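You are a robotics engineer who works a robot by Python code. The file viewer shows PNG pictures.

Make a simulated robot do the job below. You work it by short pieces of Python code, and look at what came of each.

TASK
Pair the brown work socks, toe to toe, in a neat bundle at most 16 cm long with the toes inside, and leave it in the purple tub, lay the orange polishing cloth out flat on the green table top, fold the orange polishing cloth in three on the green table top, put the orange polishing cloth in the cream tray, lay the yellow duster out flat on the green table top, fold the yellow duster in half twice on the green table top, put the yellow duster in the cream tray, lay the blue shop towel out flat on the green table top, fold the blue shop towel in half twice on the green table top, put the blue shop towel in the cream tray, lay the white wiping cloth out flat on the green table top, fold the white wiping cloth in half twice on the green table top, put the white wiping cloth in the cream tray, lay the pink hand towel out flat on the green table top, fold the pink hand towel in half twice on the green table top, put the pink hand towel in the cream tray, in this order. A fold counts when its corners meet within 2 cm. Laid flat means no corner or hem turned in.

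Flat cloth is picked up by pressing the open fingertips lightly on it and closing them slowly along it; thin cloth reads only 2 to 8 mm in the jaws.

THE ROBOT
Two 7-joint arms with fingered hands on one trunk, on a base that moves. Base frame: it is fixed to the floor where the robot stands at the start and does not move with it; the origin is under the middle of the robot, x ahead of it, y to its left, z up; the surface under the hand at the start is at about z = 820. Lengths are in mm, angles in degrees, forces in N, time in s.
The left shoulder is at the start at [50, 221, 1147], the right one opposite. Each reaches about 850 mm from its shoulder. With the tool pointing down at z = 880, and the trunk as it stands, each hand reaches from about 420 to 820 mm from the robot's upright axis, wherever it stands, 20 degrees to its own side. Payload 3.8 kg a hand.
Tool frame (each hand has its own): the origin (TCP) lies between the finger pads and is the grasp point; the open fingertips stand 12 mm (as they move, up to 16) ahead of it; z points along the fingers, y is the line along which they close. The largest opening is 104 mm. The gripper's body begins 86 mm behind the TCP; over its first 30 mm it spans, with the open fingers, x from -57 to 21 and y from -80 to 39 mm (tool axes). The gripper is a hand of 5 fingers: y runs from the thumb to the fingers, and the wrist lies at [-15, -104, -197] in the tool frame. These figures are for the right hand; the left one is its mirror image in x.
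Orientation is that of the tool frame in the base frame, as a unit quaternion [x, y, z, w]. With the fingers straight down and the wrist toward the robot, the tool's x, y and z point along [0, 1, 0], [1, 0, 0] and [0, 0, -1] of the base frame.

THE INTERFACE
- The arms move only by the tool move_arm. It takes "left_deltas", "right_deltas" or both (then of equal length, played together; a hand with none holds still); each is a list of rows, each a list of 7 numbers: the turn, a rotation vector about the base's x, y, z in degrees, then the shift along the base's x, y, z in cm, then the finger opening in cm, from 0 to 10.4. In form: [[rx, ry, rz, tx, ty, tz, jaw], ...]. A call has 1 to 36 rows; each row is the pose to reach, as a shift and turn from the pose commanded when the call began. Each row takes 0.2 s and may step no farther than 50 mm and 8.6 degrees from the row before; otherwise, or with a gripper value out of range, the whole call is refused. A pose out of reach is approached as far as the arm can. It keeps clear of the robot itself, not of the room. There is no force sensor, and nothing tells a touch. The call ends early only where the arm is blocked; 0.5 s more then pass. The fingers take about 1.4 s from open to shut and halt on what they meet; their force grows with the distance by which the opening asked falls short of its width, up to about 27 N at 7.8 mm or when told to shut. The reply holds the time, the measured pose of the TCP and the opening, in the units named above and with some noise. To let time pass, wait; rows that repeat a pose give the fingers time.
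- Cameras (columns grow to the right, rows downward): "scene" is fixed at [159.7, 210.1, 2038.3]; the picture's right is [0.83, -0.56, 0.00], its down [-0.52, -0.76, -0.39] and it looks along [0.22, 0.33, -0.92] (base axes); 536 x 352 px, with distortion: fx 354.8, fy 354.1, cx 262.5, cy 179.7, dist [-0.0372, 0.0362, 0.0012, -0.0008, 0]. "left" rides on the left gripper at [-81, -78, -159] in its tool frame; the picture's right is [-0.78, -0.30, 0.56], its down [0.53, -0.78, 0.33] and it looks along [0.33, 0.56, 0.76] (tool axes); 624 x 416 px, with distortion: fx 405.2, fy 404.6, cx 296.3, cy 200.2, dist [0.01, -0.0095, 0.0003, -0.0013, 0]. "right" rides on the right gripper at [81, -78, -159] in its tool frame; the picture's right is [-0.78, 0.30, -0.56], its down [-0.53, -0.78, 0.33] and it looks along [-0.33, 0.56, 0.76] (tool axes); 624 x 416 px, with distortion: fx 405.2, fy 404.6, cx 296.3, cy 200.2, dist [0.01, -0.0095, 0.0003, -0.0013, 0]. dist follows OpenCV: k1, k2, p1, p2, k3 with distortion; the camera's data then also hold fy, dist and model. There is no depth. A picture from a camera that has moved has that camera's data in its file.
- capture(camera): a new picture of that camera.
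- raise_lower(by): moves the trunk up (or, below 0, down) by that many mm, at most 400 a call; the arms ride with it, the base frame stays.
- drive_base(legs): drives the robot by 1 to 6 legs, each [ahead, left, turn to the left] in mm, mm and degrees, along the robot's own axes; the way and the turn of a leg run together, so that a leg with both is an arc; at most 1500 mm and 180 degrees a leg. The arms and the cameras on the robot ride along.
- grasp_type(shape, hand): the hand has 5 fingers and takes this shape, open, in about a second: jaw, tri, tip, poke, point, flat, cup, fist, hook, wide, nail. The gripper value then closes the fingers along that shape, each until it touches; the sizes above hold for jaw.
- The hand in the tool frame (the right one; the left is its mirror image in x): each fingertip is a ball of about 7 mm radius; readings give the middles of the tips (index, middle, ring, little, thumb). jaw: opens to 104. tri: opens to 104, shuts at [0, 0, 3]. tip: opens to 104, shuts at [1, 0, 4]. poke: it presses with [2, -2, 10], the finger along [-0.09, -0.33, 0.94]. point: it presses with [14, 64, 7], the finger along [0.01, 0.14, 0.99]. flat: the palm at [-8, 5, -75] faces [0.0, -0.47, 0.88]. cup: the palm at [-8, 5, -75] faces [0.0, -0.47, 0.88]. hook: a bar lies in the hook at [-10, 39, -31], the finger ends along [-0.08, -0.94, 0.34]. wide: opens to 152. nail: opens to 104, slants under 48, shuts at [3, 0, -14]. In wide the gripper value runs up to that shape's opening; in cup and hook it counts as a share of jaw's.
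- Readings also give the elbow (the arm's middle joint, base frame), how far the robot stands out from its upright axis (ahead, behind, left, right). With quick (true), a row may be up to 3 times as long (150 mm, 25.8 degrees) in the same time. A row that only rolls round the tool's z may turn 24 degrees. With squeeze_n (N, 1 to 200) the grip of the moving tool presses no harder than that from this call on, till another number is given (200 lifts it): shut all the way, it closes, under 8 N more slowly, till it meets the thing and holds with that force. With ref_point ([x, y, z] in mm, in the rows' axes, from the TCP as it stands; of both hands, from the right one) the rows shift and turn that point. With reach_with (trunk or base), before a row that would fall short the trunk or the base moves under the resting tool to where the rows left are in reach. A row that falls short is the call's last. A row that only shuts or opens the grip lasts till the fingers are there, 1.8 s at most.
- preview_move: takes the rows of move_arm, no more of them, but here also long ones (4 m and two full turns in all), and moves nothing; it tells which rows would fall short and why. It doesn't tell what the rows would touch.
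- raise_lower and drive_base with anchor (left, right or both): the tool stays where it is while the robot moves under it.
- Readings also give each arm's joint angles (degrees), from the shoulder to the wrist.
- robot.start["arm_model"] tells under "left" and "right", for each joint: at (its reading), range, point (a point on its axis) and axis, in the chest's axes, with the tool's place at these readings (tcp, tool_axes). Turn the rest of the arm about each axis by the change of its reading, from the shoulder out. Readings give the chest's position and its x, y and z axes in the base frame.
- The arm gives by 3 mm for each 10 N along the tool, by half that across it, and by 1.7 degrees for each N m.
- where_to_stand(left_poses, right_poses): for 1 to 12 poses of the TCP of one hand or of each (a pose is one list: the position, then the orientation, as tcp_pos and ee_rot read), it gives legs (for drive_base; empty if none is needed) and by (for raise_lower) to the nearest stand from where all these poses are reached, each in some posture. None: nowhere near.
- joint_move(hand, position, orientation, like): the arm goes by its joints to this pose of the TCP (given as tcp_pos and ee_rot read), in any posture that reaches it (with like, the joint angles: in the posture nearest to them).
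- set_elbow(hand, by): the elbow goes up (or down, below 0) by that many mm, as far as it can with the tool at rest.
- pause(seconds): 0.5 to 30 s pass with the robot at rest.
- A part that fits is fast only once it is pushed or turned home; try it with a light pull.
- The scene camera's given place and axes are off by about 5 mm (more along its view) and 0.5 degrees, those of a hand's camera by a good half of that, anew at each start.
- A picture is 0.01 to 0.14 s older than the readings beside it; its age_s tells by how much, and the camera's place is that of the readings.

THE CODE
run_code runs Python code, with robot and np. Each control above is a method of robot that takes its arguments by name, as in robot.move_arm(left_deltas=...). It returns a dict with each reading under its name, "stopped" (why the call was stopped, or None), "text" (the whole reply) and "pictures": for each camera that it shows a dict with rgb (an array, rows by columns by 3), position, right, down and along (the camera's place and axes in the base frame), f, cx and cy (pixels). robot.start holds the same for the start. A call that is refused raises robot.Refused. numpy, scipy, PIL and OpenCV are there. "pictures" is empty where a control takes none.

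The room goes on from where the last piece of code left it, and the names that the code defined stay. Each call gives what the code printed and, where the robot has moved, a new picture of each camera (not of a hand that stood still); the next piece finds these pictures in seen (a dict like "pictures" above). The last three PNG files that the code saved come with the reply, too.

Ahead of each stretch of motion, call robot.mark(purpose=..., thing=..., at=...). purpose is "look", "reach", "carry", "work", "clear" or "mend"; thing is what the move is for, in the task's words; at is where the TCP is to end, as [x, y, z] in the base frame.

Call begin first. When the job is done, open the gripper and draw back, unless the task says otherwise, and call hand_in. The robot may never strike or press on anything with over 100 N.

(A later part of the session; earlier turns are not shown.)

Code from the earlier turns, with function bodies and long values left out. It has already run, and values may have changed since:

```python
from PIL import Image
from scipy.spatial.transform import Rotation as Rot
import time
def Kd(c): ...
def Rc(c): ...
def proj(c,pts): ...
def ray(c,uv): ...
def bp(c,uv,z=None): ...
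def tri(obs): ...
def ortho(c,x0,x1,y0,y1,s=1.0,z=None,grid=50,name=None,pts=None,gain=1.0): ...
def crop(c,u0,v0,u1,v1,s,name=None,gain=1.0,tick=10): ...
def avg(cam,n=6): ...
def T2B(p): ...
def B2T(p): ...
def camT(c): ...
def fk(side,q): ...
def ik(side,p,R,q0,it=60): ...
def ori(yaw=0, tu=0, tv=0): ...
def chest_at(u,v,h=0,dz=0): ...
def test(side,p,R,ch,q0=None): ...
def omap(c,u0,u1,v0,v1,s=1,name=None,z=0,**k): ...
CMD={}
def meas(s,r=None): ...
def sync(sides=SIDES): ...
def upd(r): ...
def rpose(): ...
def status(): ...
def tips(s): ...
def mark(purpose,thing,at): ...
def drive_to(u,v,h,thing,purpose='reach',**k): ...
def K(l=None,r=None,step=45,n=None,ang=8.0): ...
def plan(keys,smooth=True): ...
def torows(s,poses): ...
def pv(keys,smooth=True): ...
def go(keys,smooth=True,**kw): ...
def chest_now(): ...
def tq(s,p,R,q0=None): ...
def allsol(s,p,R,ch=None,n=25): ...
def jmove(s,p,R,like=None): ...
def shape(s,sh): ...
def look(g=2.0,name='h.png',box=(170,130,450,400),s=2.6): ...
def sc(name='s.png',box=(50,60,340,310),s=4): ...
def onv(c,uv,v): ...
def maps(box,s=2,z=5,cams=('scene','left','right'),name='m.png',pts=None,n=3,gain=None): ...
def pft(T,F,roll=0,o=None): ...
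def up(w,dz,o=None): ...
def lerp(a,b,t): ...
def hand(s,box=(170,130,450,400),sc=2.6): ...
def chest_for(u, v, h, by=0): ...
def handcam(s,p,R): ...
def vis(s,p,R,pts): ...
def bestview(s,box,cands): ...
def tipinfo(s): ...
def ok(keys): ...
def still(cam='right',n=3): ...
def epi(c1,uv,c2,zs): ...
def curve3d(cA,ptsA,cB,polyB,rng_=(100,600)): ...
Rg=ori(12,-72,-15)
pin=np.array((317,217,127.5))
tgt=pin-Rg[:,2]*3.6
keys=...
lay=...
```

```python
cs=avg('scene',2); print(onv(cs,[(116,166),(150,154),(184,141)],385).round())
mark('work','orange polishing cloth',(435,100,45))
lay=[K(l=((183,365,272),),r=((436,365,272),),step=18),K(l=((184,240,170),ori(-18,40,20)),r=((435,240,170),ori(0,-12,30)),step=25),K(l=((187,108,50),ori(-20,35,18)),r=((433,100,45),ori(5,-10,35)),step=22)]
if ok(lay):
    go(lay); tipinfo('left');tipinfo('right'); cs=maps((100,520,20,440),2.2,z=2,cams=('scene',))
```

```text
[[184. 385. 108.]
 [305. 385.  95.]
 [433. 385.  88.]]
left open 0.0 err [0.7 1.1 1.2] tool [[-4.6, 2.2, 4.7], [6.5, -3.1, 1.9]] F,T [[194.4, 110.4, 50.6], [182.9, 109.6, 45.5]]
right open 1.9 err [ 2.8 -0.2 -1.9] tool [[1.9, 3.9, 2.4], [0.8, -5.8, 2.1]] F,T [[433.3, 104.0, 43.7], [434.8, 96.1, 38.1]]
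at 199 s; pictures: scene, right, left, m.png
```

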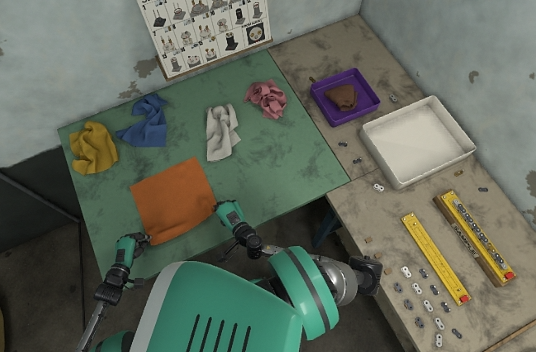

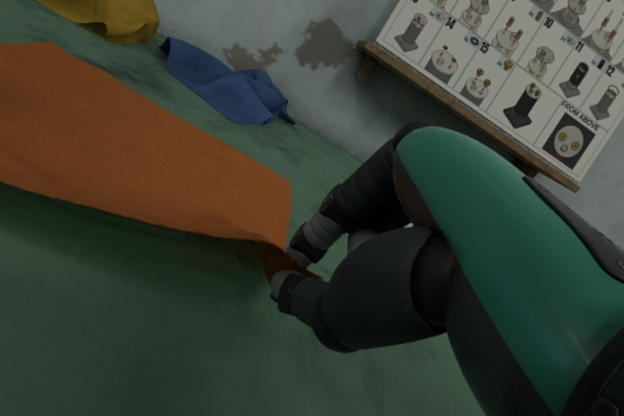

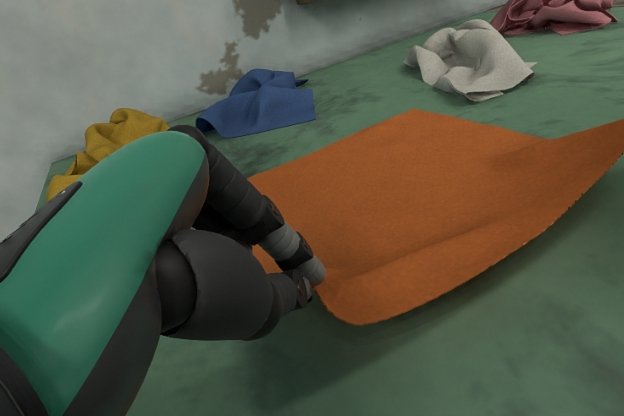

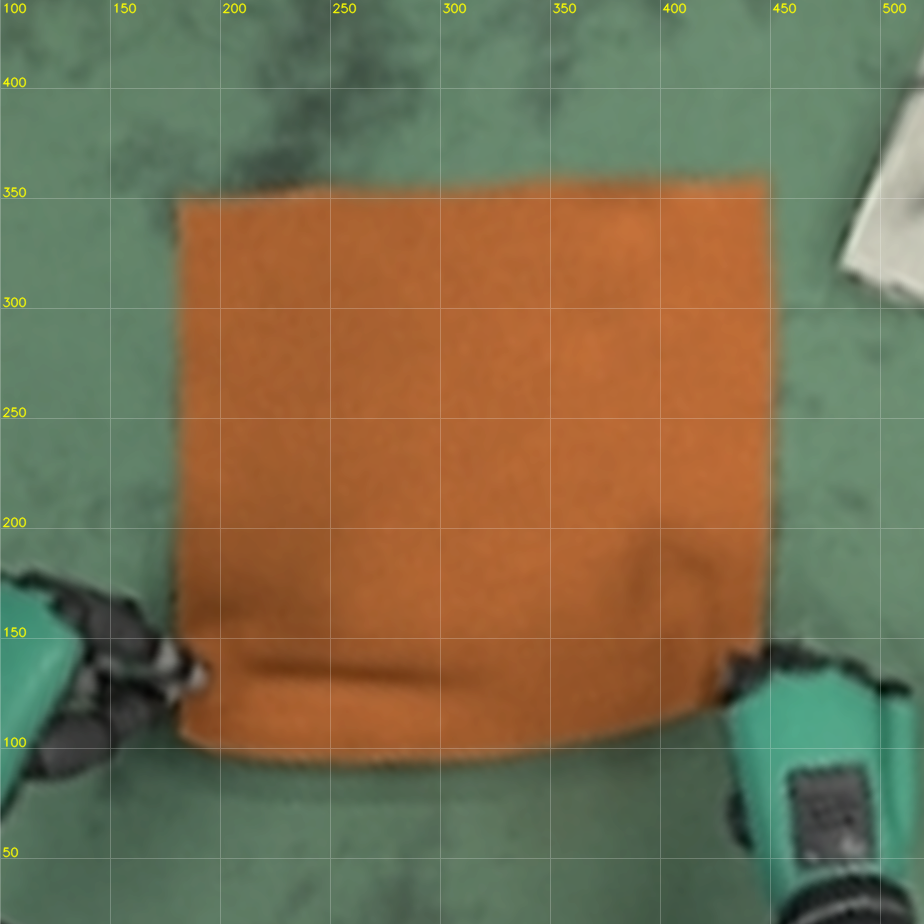

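```python
mark('clear','orange polishing cloth',(450,70,50))
keys=[K(l=((186,99,22),),r=((434,90,19),),step=9),K(l=((184,98,24),None,20),r=((435,89,22),None,20),n=3),K(l=((160,85,32),None,30),r=((447,66,32),None,30),step=12),K(l=((180,100,70),ori(0,0,0),50),r=((445,100,70),ori(0,0,0),50),step=20)]
if ok(keys):
    go(keys); status(); cs=maps((100,520,20,400),1.4,z=2)
```

```text
t 204.1 robot uvh [ 320.1 -314.6    0.2] chest [ 316. -325.  415.] pitch 3.5 out [466.0, 355.0, 455.0, 464.0]
left [181.4 100.4  69.7] err [ 1.4  0.4 -0.3] 0.4 open 49.3 tip q [ 14.  37. -35. 128.  11. -85.  47.] elb [ -69. -218.  177.]
right [446.1  99.2  69.2] err [ 1.1 -0.8 -0.8] 0.3 open 48.8 tip q [ 16.  39. -37. 128.  12. -85.  50.] elb [ 705. -210.  187.]
at 204 s; pictures: scene, right, left, m.png
```

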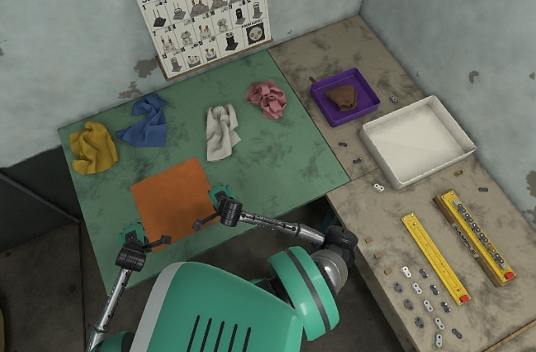

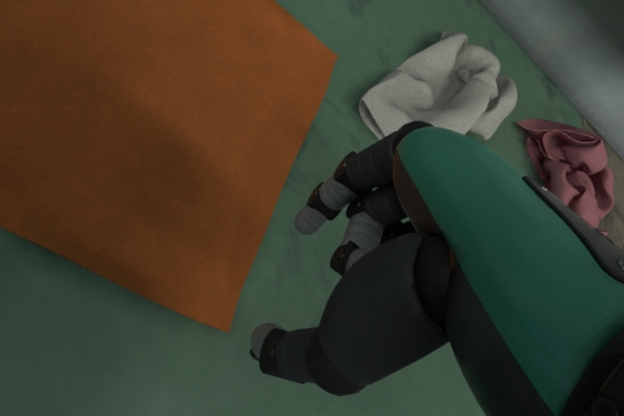

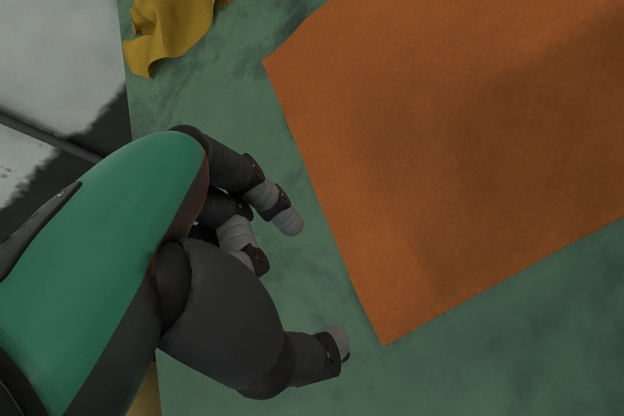

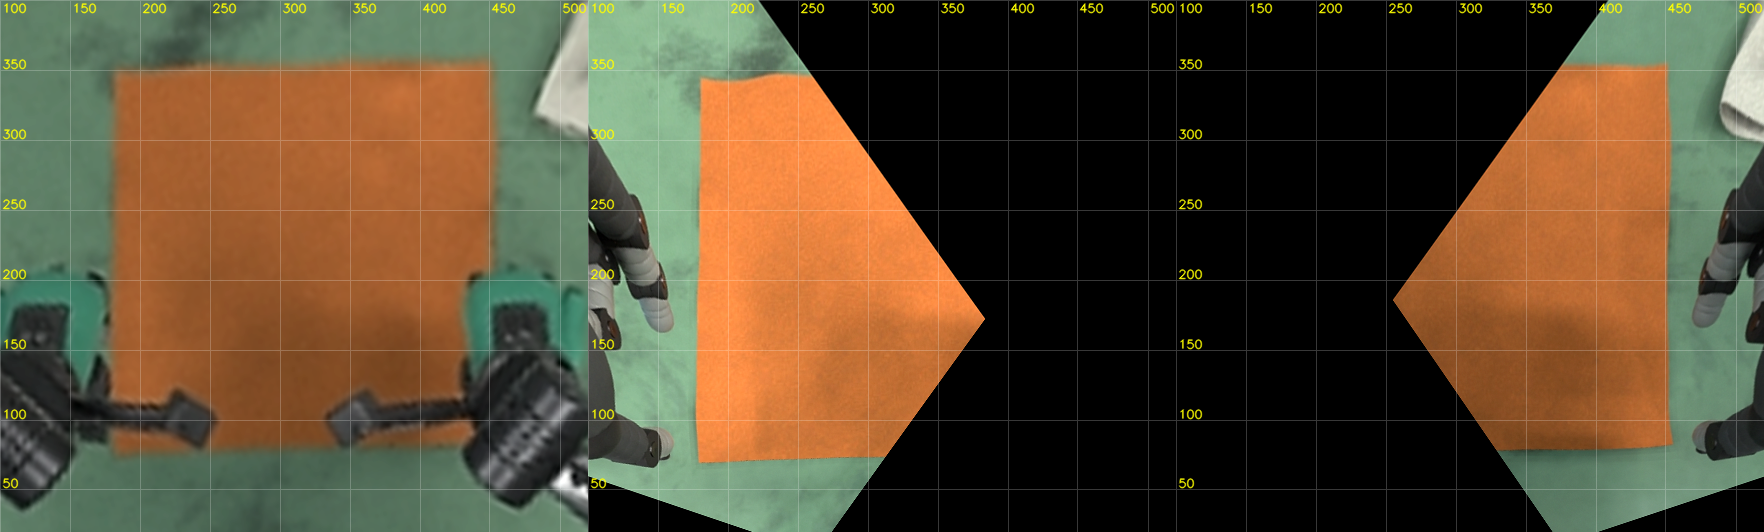

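```python
wl=pft((196,76,7.2),(196,134,7.2)); wr=pft((437,88,7.2),(436,146,7.2))
mark('reach','orange polishing cloth',wr[0])
shape('left','jaw')
keys=[K(l=up(wl,30),r=up(wr,30),step=8,n=5),K(l=up(wl,8),r=up(wr,8),step=8),K(l=wl,r=wr,step=4)]
go(keys); tipinfo('left');tipinfo('right'); look(name='h0.png')
go([K(l=up(wl,0,0),r=up(wr,0,0),n=12),K(l=(None,),r=(None,),n=2)],squeeze_n=8); tipinfo('left');tipinfo('right'); look()
```

```text
left open 46.6 err [2.5 0.5 2.5] tool [[-6.4, 35.8, 4.0], [0.6, -28.0, 3.1]] F,T [[204.8, 141.3, 9.9], [197.9, 77.5, 9.7]]
right open 44.7 err [2.3 0.4 1.7] tool [[0.4, 29.4, 3.7], [0.5, -30.1, 3.2]] F,T [[437.9, 146.8, 9.3], [438.8, 87.3, 8.8]]
left open 10.9 err [3.  1.9 1.7] tool [[-6.7, 10.1, 2.9], [-1.1, -5.0, 0.1]] F,T [[205.7, 116.9, 9.8], [200.1, 101.8, 12.3]]
right open 6.9 err [ 2.2 -0.4  0. ] tool [[2.1, 6.0, 3.3], [0.2, -8.2, 2.3]] F,T [[436.5, 122.6, 7.7], [438.6, 108.4, 8.3]]
at 214 s; pictures: scene, right, left, h0.png, h.png
```

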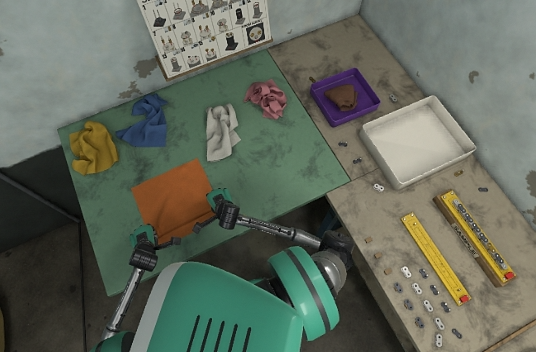

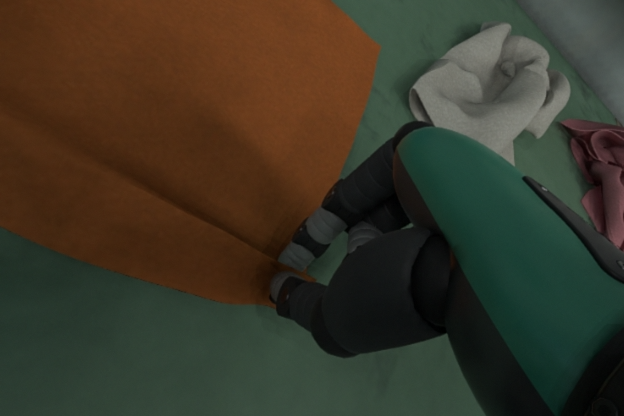

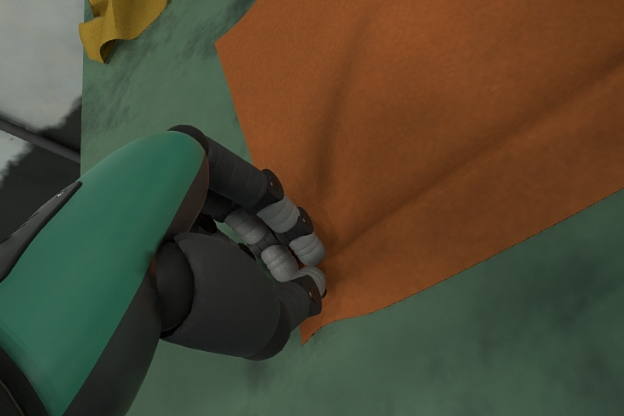

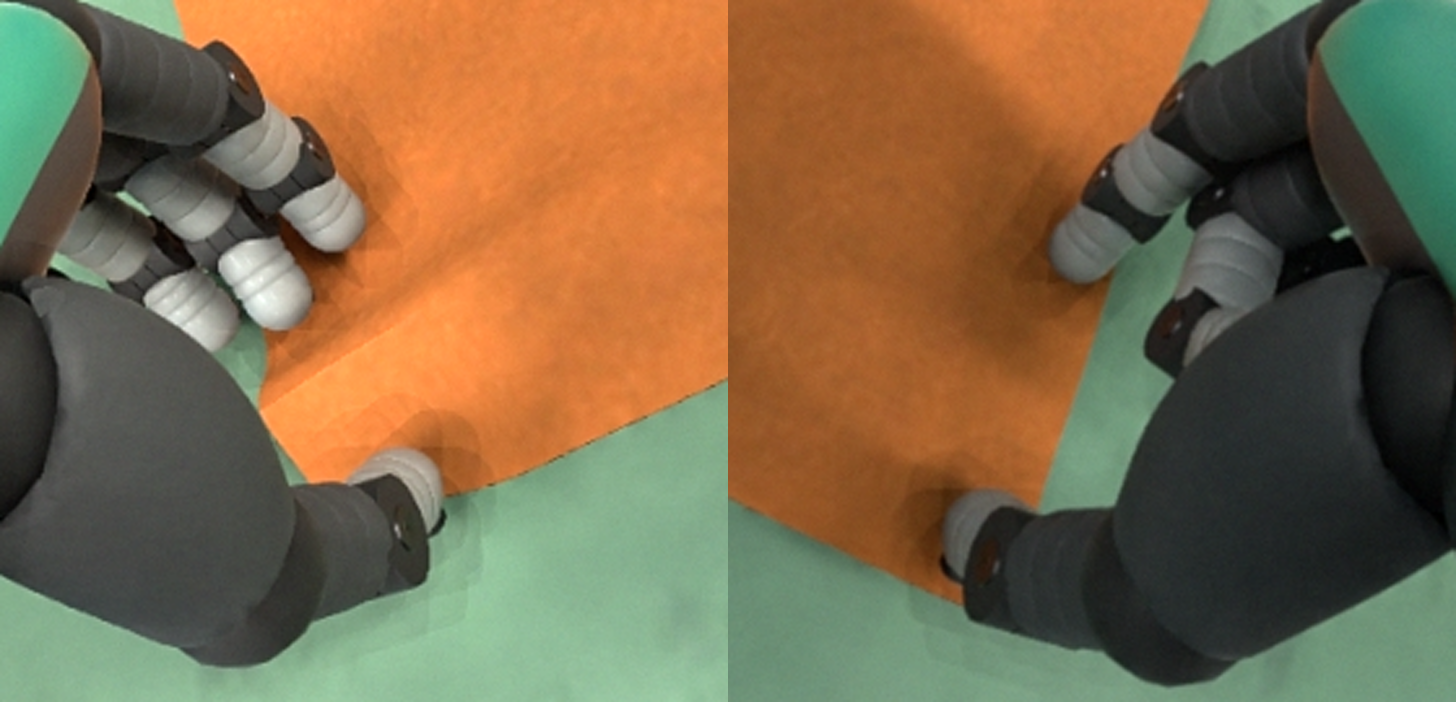

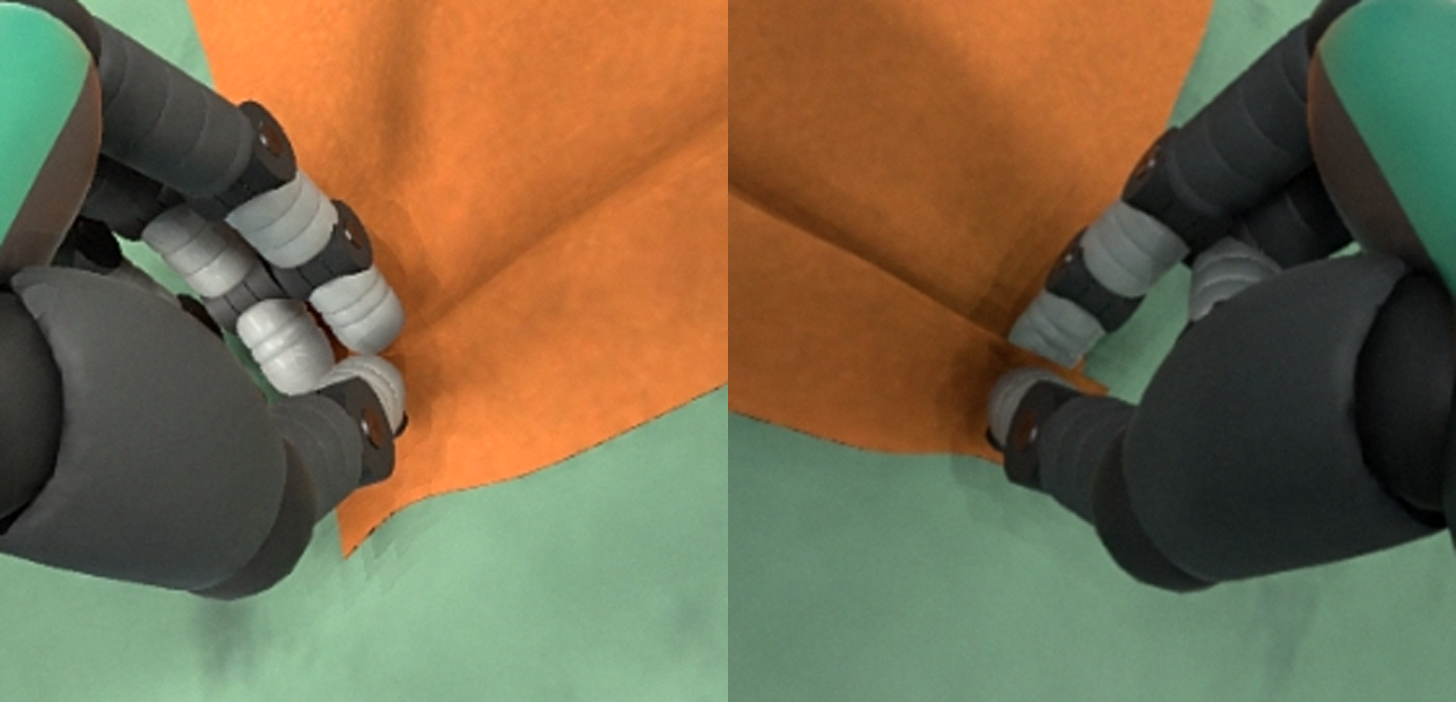

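```python
mark('work','orange polishing cloth',(436,215,25))
go([K(l=((197,110,38),ori(0,0,0)),r=((436,122,38),ori(0,0,0)),step=7)]); tipinfo('left');tipinfo('right'); look(box=(150,150,440,416),s=2.5)
```

```text
left open 0.0 err [ 1.2  1.5 -0.1] tool [[-5.8, 5.1, 4.1], [1.2, -1.4, 2.3]] F,T [[204.0, 116.7, 33.8], [197.0, 110.1, 35.6]]
right open 6.5 err [ 2.8  1.4 -1.7] tool [[2.1, 6.0, 3.3], [0.5, -8.1, 3.1]] F,T [[436.7, 129.4, 33.0], [438.2, 115.3, 33.2]]
at 216 s; pictures: scene, right, left, h.png
```

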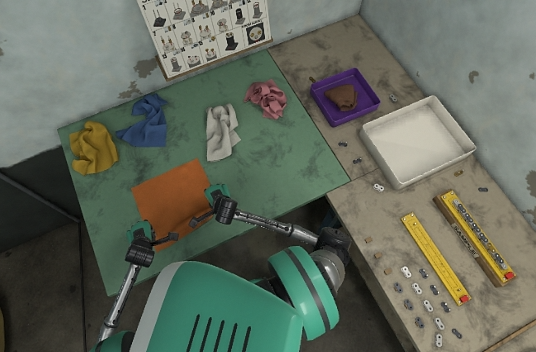

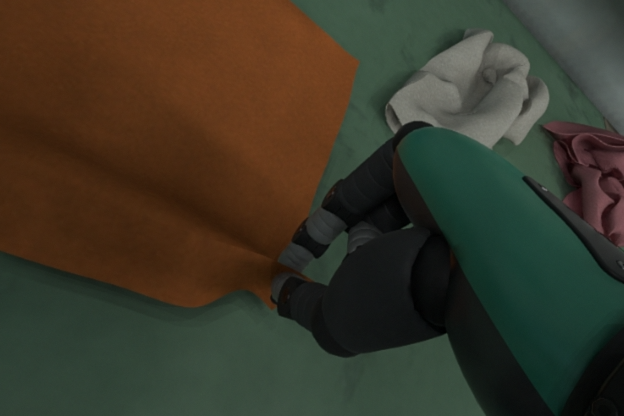

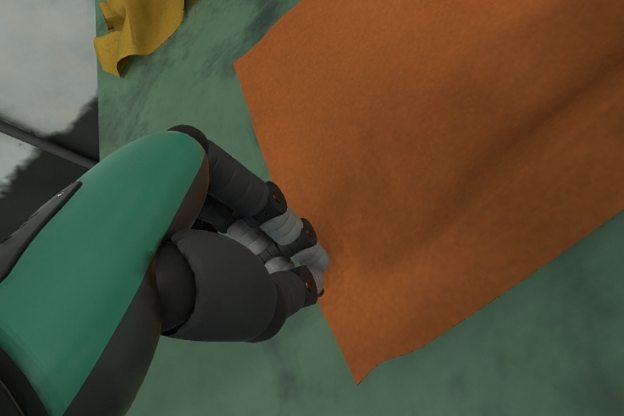

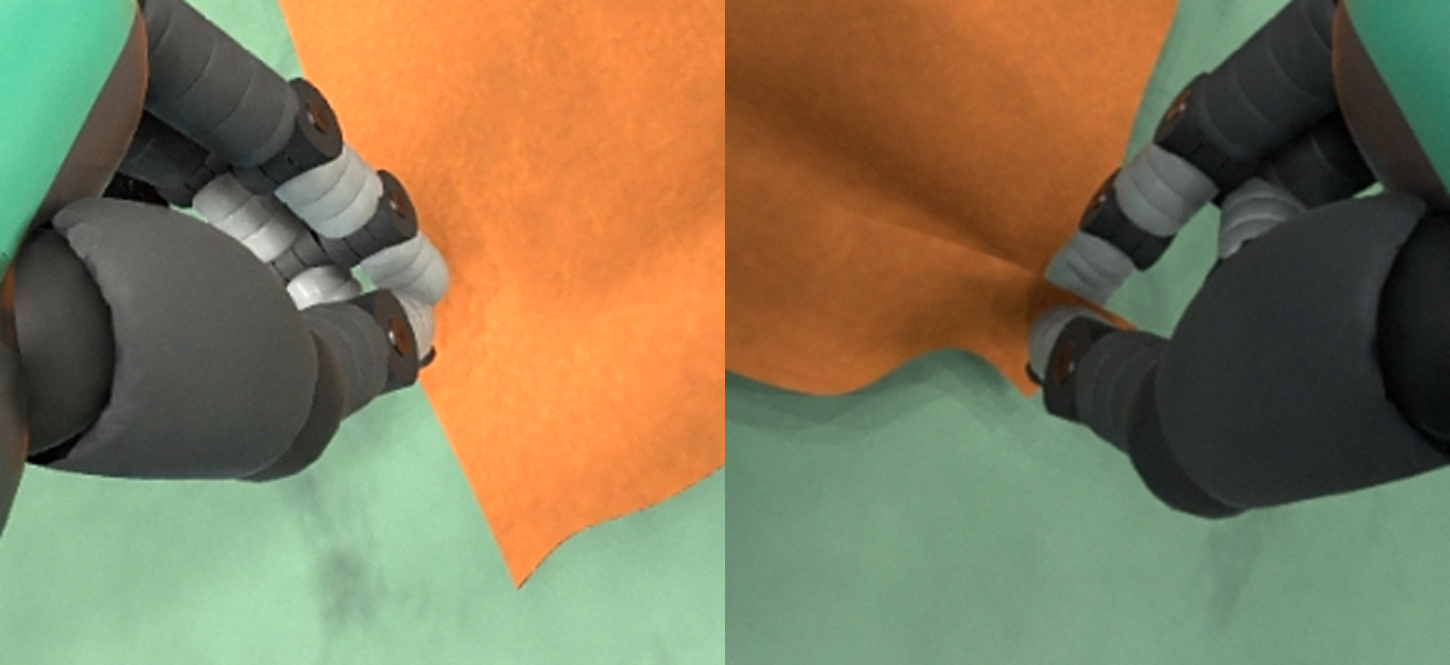

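```python
mark('mend','orange polishing cloth',(196,105,30))
shape('left','tip')
go([K(l=((196,105,32),ori(0,0,0),45),n=5)],squeeze_n=200); tipinfo('left')
cl=avg('left',3); omap(cl,150,330,40,200,5,'a.png',gain=1.8,z=2,grid=25);
```

```text
left open 44.4 err [1.4 2.4 1.5] tool [[-0.2, 29.4, 4.7], [0.4, -31.4, 3.1]] F,T [[197.5, 136.8, 28.9], [197.1, 76.0, 30.3]]
at 220 s; pictures: scene, left, a.png
```

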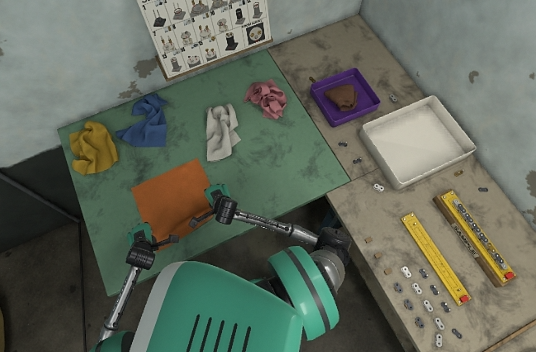

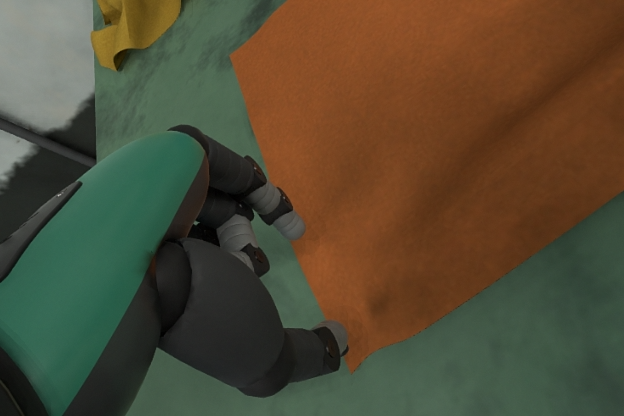

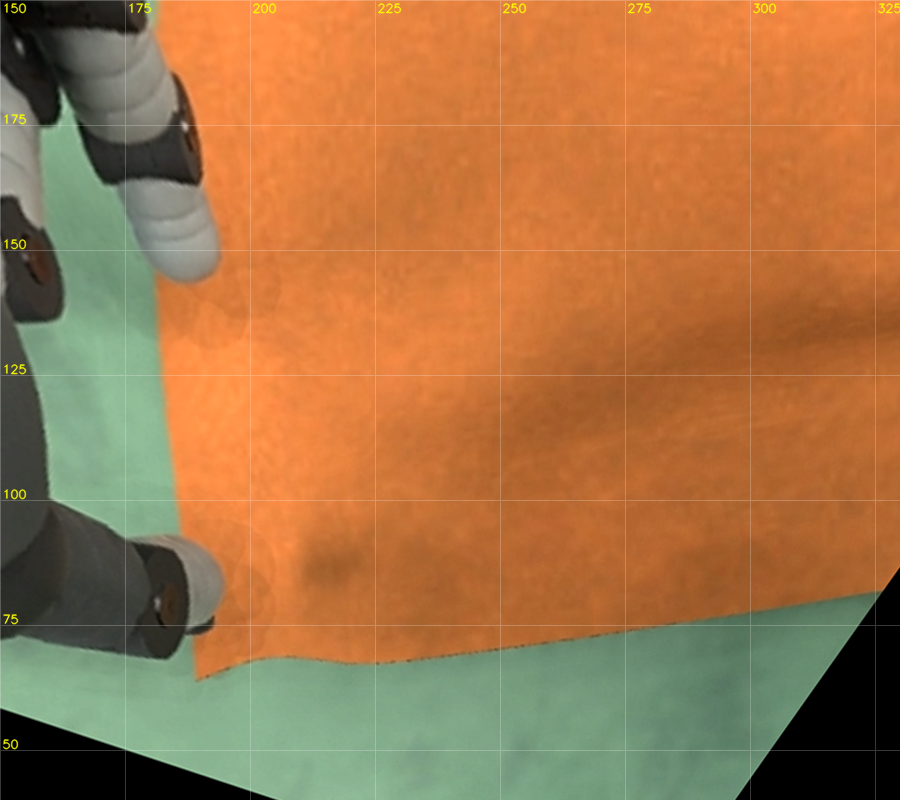

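```python
wl=pft((200,70,6.6),(195,128,6.6))
go([K(l=up(wl,7),step=8),K(l=wl,step=4)]); tipinfo('left'); a=hand('left')
go([K(l=up(wl,0,0),n=12),K(l=(None,),n=2)],squeeze_n=8); tipinfo('left'); Image.fromarray(np.hstack([a,hand('left')])).save('h.png')
```

```text
left open 45.1 err [2.8 0.8 2. ] tool [[-0.2, 29.4, 4.7], [0.4, -31.4, 3.1]] F,T [[198.0, 129.1, 8.1], [202.4, 68.4, 8.5]]
left open 11.1 err [1.1 1.  1.3] tool [[-0.9, 9.6, 2.0], [-0.8, -7.3, 1.4]] F,T [[198.7, 109.6, 9.7], [200.0, 92.8, 10.0]]
at 225 s; pictures: scene, left, h.png
```

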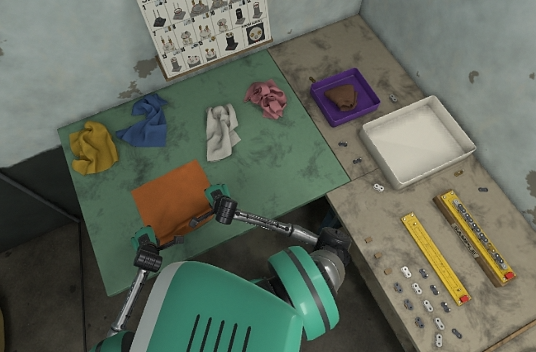

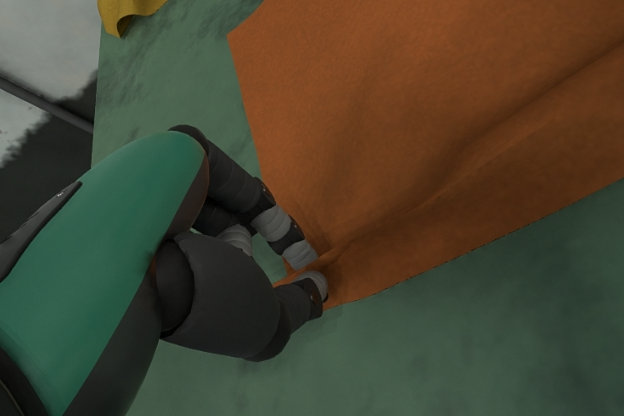

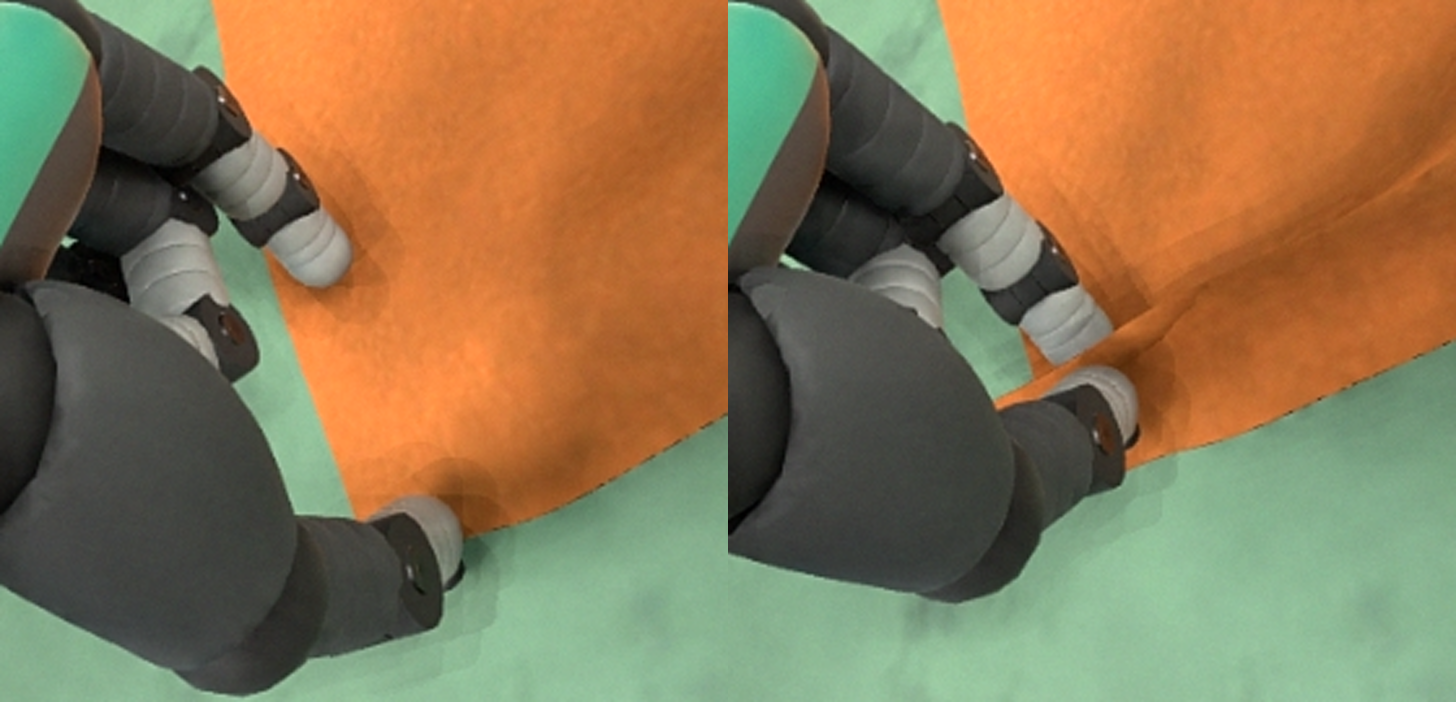

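```python
def pc(cam,uvs,z=2,c=None):
    c=c or avg(cam,2); return bp(camT(c),uvs,z)[:,:2].round(1)
cs=maps((140,500,40,400),1.6,z=2)
print(pc('left',[(228,35)]),pc('right',[(358,63)]))
```

```text
[[180.  321.5]] [[451.1 341.8]]
at 225 s; pictures: m.png
```

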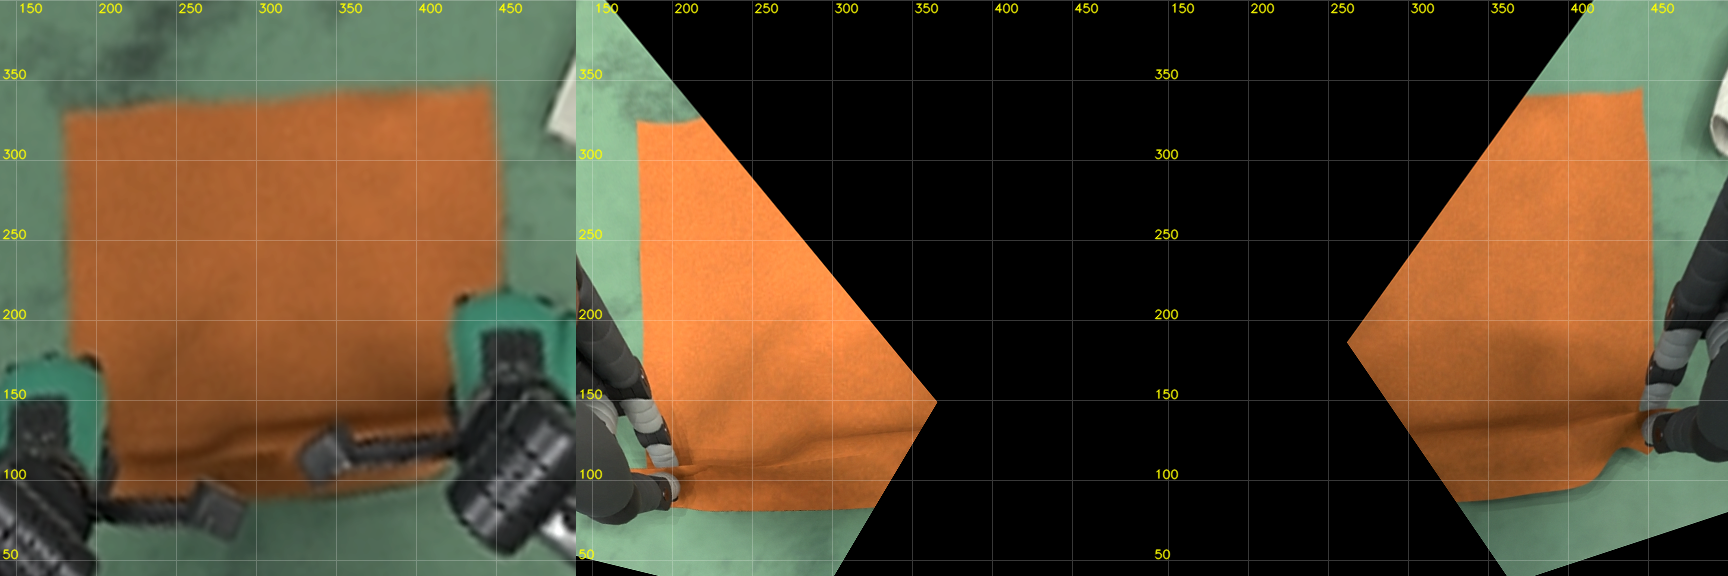

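```python
mark('work','orange polishing cloth',(439,194,26))
keys=[K(l=((197.5,106,42),ori(4,0,-5)),r=((436.5,124,45),ori(4,0,-5)),step=10),
      K(l=((198.5,140,62),ori(4,0,-22)),r=((437.5,157,62),ori(4,0,-22)),step=12),
      K(l=((200,170,48),ori(4,0,-38)),r=((438.5,186,48),ori(4,0,-38)),step=12),
      K(l=((200.5,180,27),ori(4,0,-46)),r=((439,196,27),ori(4,0,-46)),step=9)]
if ok(keys):
    go(keys); tipinfo('left');tipinfo('right'); cs=maps((140,500,40,400),1.6,z=5)
```

```text
left open 10.6 err [1.  0.8 0.7] tool [[-0.9, 7.8, 3.7], [-0.2, -6.9, 1.2]] F,T [[201.9, 183.6, 19.5], [202.2, 175.2, 31.8]]
right open 6.7 err [ 2.4  1.1 -2.3] tool [[2.1, 6.0, 3.3], [0.3, -7.1, 1.5]] F,T [[438.9, 198.8, 18.2], [441.6, 191.1, 28.7]]
at 231 s; pictures: scene, right, left, m.png
```

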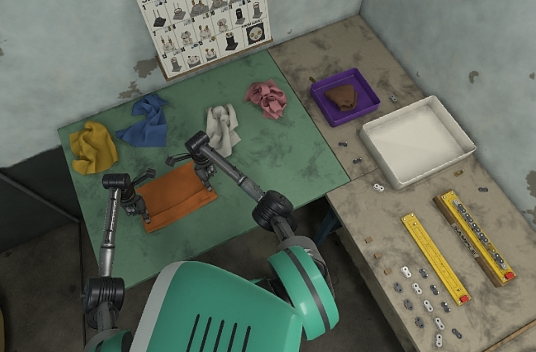

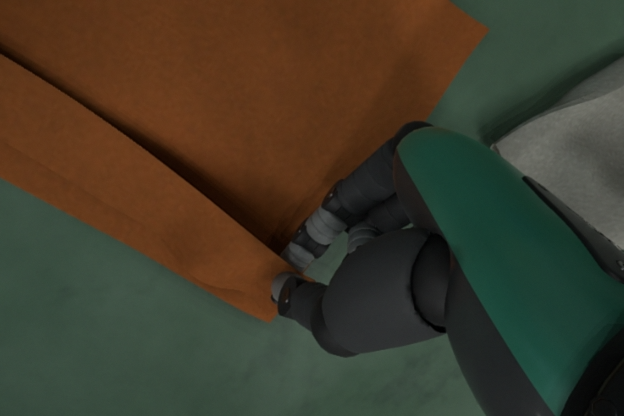

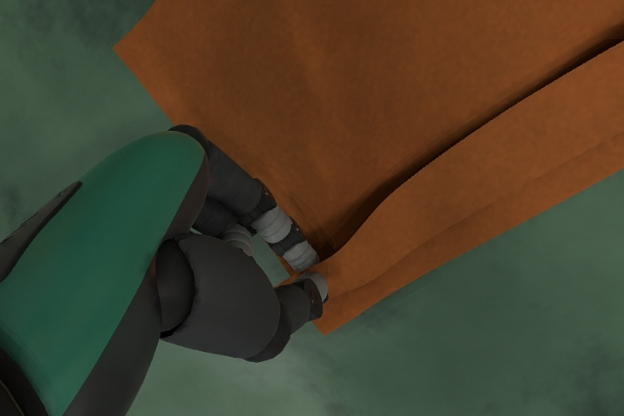

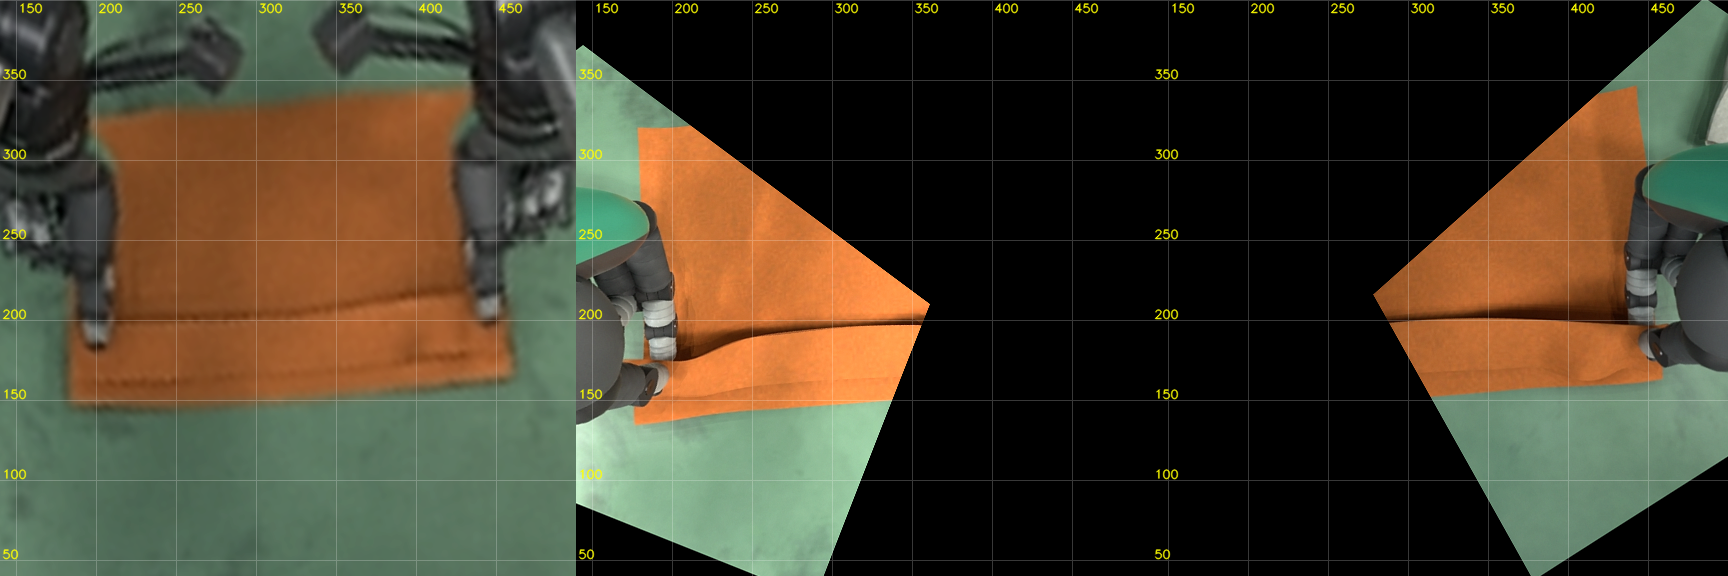

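```python
def openfix(s,o,fix='F',d0=7):
    p,R,_=CMD[s]; sg=-1 if fix=='F' else 1
    return (p+sg*R[:,1]*((o-d0)/2+2),R,o)
go([K(l=openfix('left',40),r=openfix('right',40),n=4)],squeeze_n=200); tipinfo('left');tipinfo('right'); cs=maps((140,500,100,400),1.6,z=5)
```

```text
left open 38.8 err [ 2.2 -0.1  1.3] tool [[0.2, 27.1, 4.5], [0.1, -27.7, 2.7]] F,T [[201.9, 182.6, 19.0], [205.8, 146.0, 59.6]]
right open 37.9 err [ 2.5  0.9 -2. ] tool [[-0.1, 27.3, 4.1], [0.2, -27.2, 3.7]] F,T [[441.0, 200.2, 15.9], [444.5, 162.5, 55.2]]
at 236 s; pictures: scene, right, left, m.png
```

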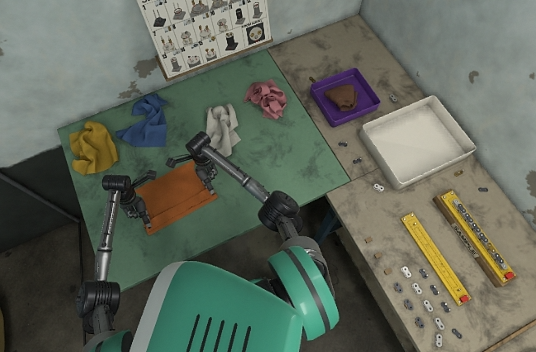

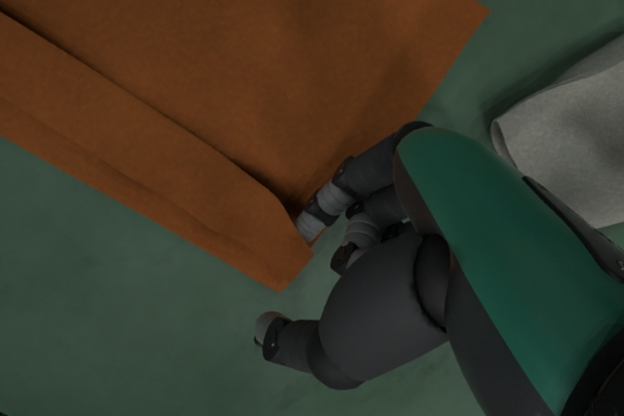

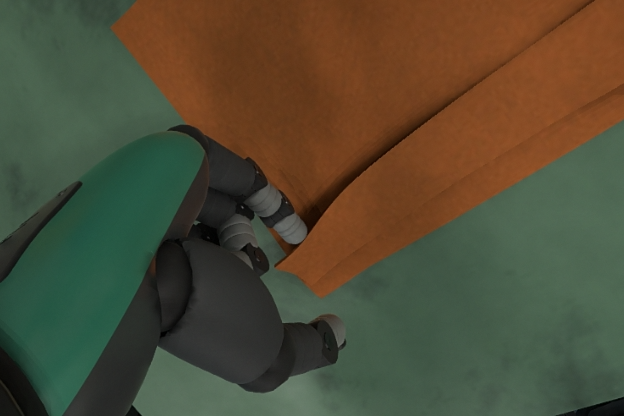

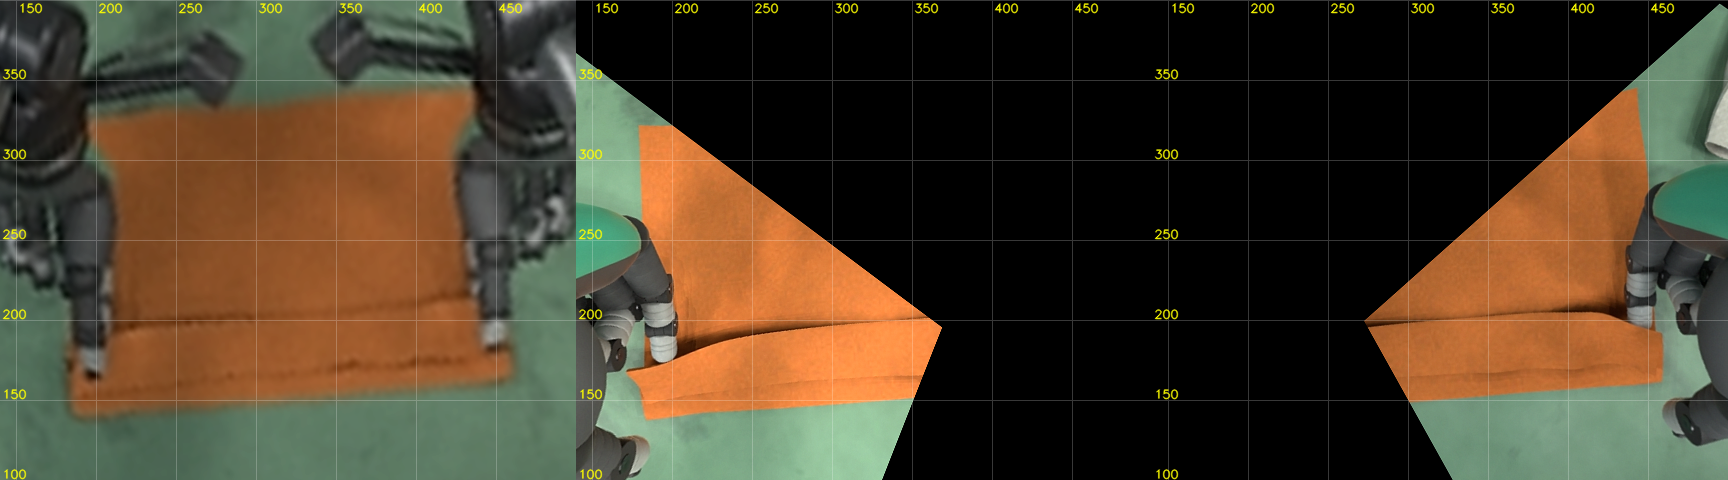

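```python
mark('mend','orange polishing cloth',(418,200,40))
def thumbpose(T,yaw=0,tilt=10,o=45):
    R=Rot.from_euler('z',yaw,degrees=True).as_matrix()@ori(0,0,tilt)
    return (np.array(T,float)-R@np.array([0,-(o/2+7),2.9]),R,o)
pl,pr=CMD['left'][0],CMD['right'][0]
keys=[K(l=(pl+[0,12,18],),r=(pr+[0,12,18],),step=10),K(l=thumbpose((220,158,38),4),r=thumbpose((415,173,38),4),step=15)]
if ok(keys):
    go(keys); tipinfo('left');tipinfo('right'); cs=maps((160,480,120,260),3,z=8,cams=('left','right'),pts=[tips('left')[4],tips('right')[4]])
```

```text
left open 44.3 err [1.5 1.  0.9] tool [[0.2, 29.2, 4.9], [0.0, -30.2, 2.7]] F,T [[217.2, 217.0, 47.1], [221.7, 158.3, 39.0]]
right open 44.3 err [ 0.2 -0.4 -1.5] tool [[0.0, 30.0, 4.3], [0.4, -29.8, 2.6]] F,T [[411.1, 231.3, 45.5], [414.8, 172.3, 36.8]]
at 239 s; pictures: scene, right, left, m.png
```

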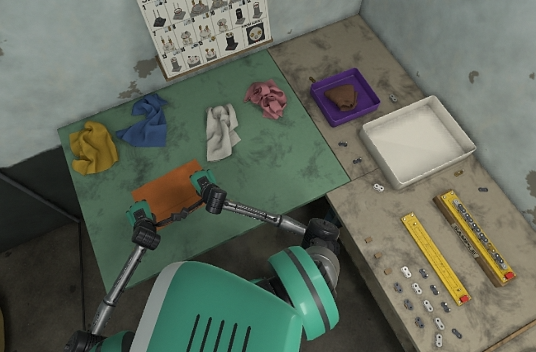

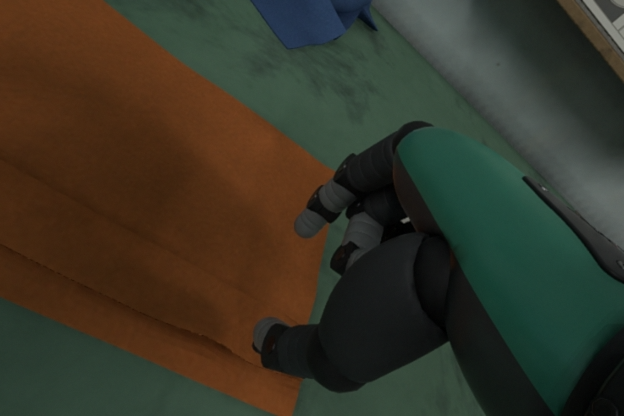

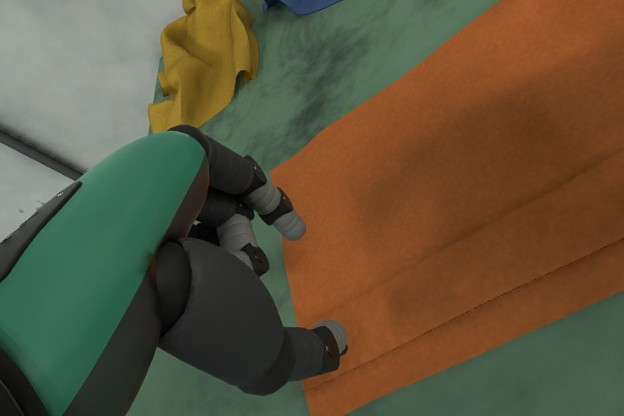

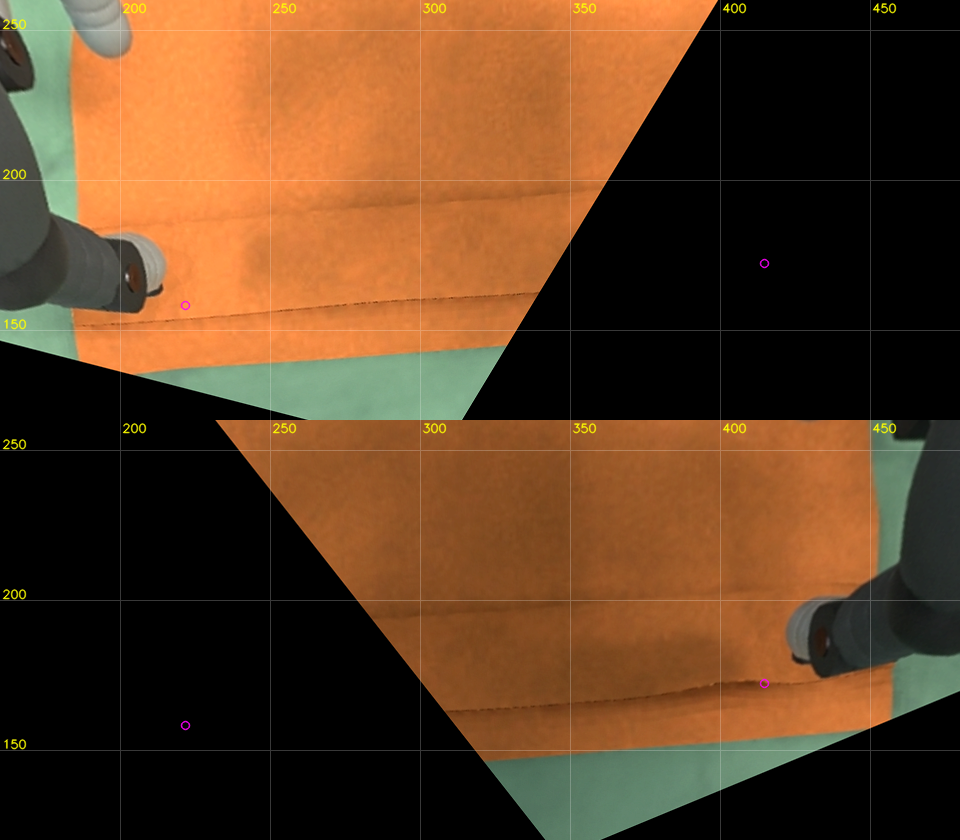

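```python
def TP(l,r,**k): return K(l=thumbpose(l,4),r=thumbpose(r,4),**k)
go([TP((219,155,17),(415,175,19),step=10),TP((219,155,10.5),(415,175,12.5),step=4)]); tipinfo('left');tipinfo('right')
go([TP((216.5,190,10.5),(412.5,210,12.5),step=7)]); tipinfo('left');tipinfo('right')
cs=maps((160,480,120,260),3,z=5,cams=('left','right'),pts=[tips('left')[4],tips('right')[4]])
```

```text
left open 44.3 err [1.8 1.  0.1] tool [[0.2, 29.2, 4.9], [0.0, -30.2, 2.7]] F,T [[216.5, 214.0, 18.9], [221.0, 155.3, 10.7]]
right open 44.4 err [ 1.4  0.6 -0.8] tool [[0.0, 30.0, 4.3], [0.4, -29.8, 2.6]] F,T [[412.3, 234.3, 20.7], [416.0, 175.3, 11.9]]
left open 44.4 err [1.1 1.8 1. ] tool [[0.2, 29.2, 4.9], [0.0, -30.2, 2.7]] F,T [[213.3, 249.8, 19.8], [217.7, 191.1, 11.6]]
right open 44.4 err [ 2.2  1.  -1.4] tool [[0.0, 30.0, 4.3], [0.3, -29.0, 3.3]] F,T [[410.6, 269.7, 20.1], [414.4, 211.6, 10.8]]
at 242 s; pictures: scene, right, left, m.png
```

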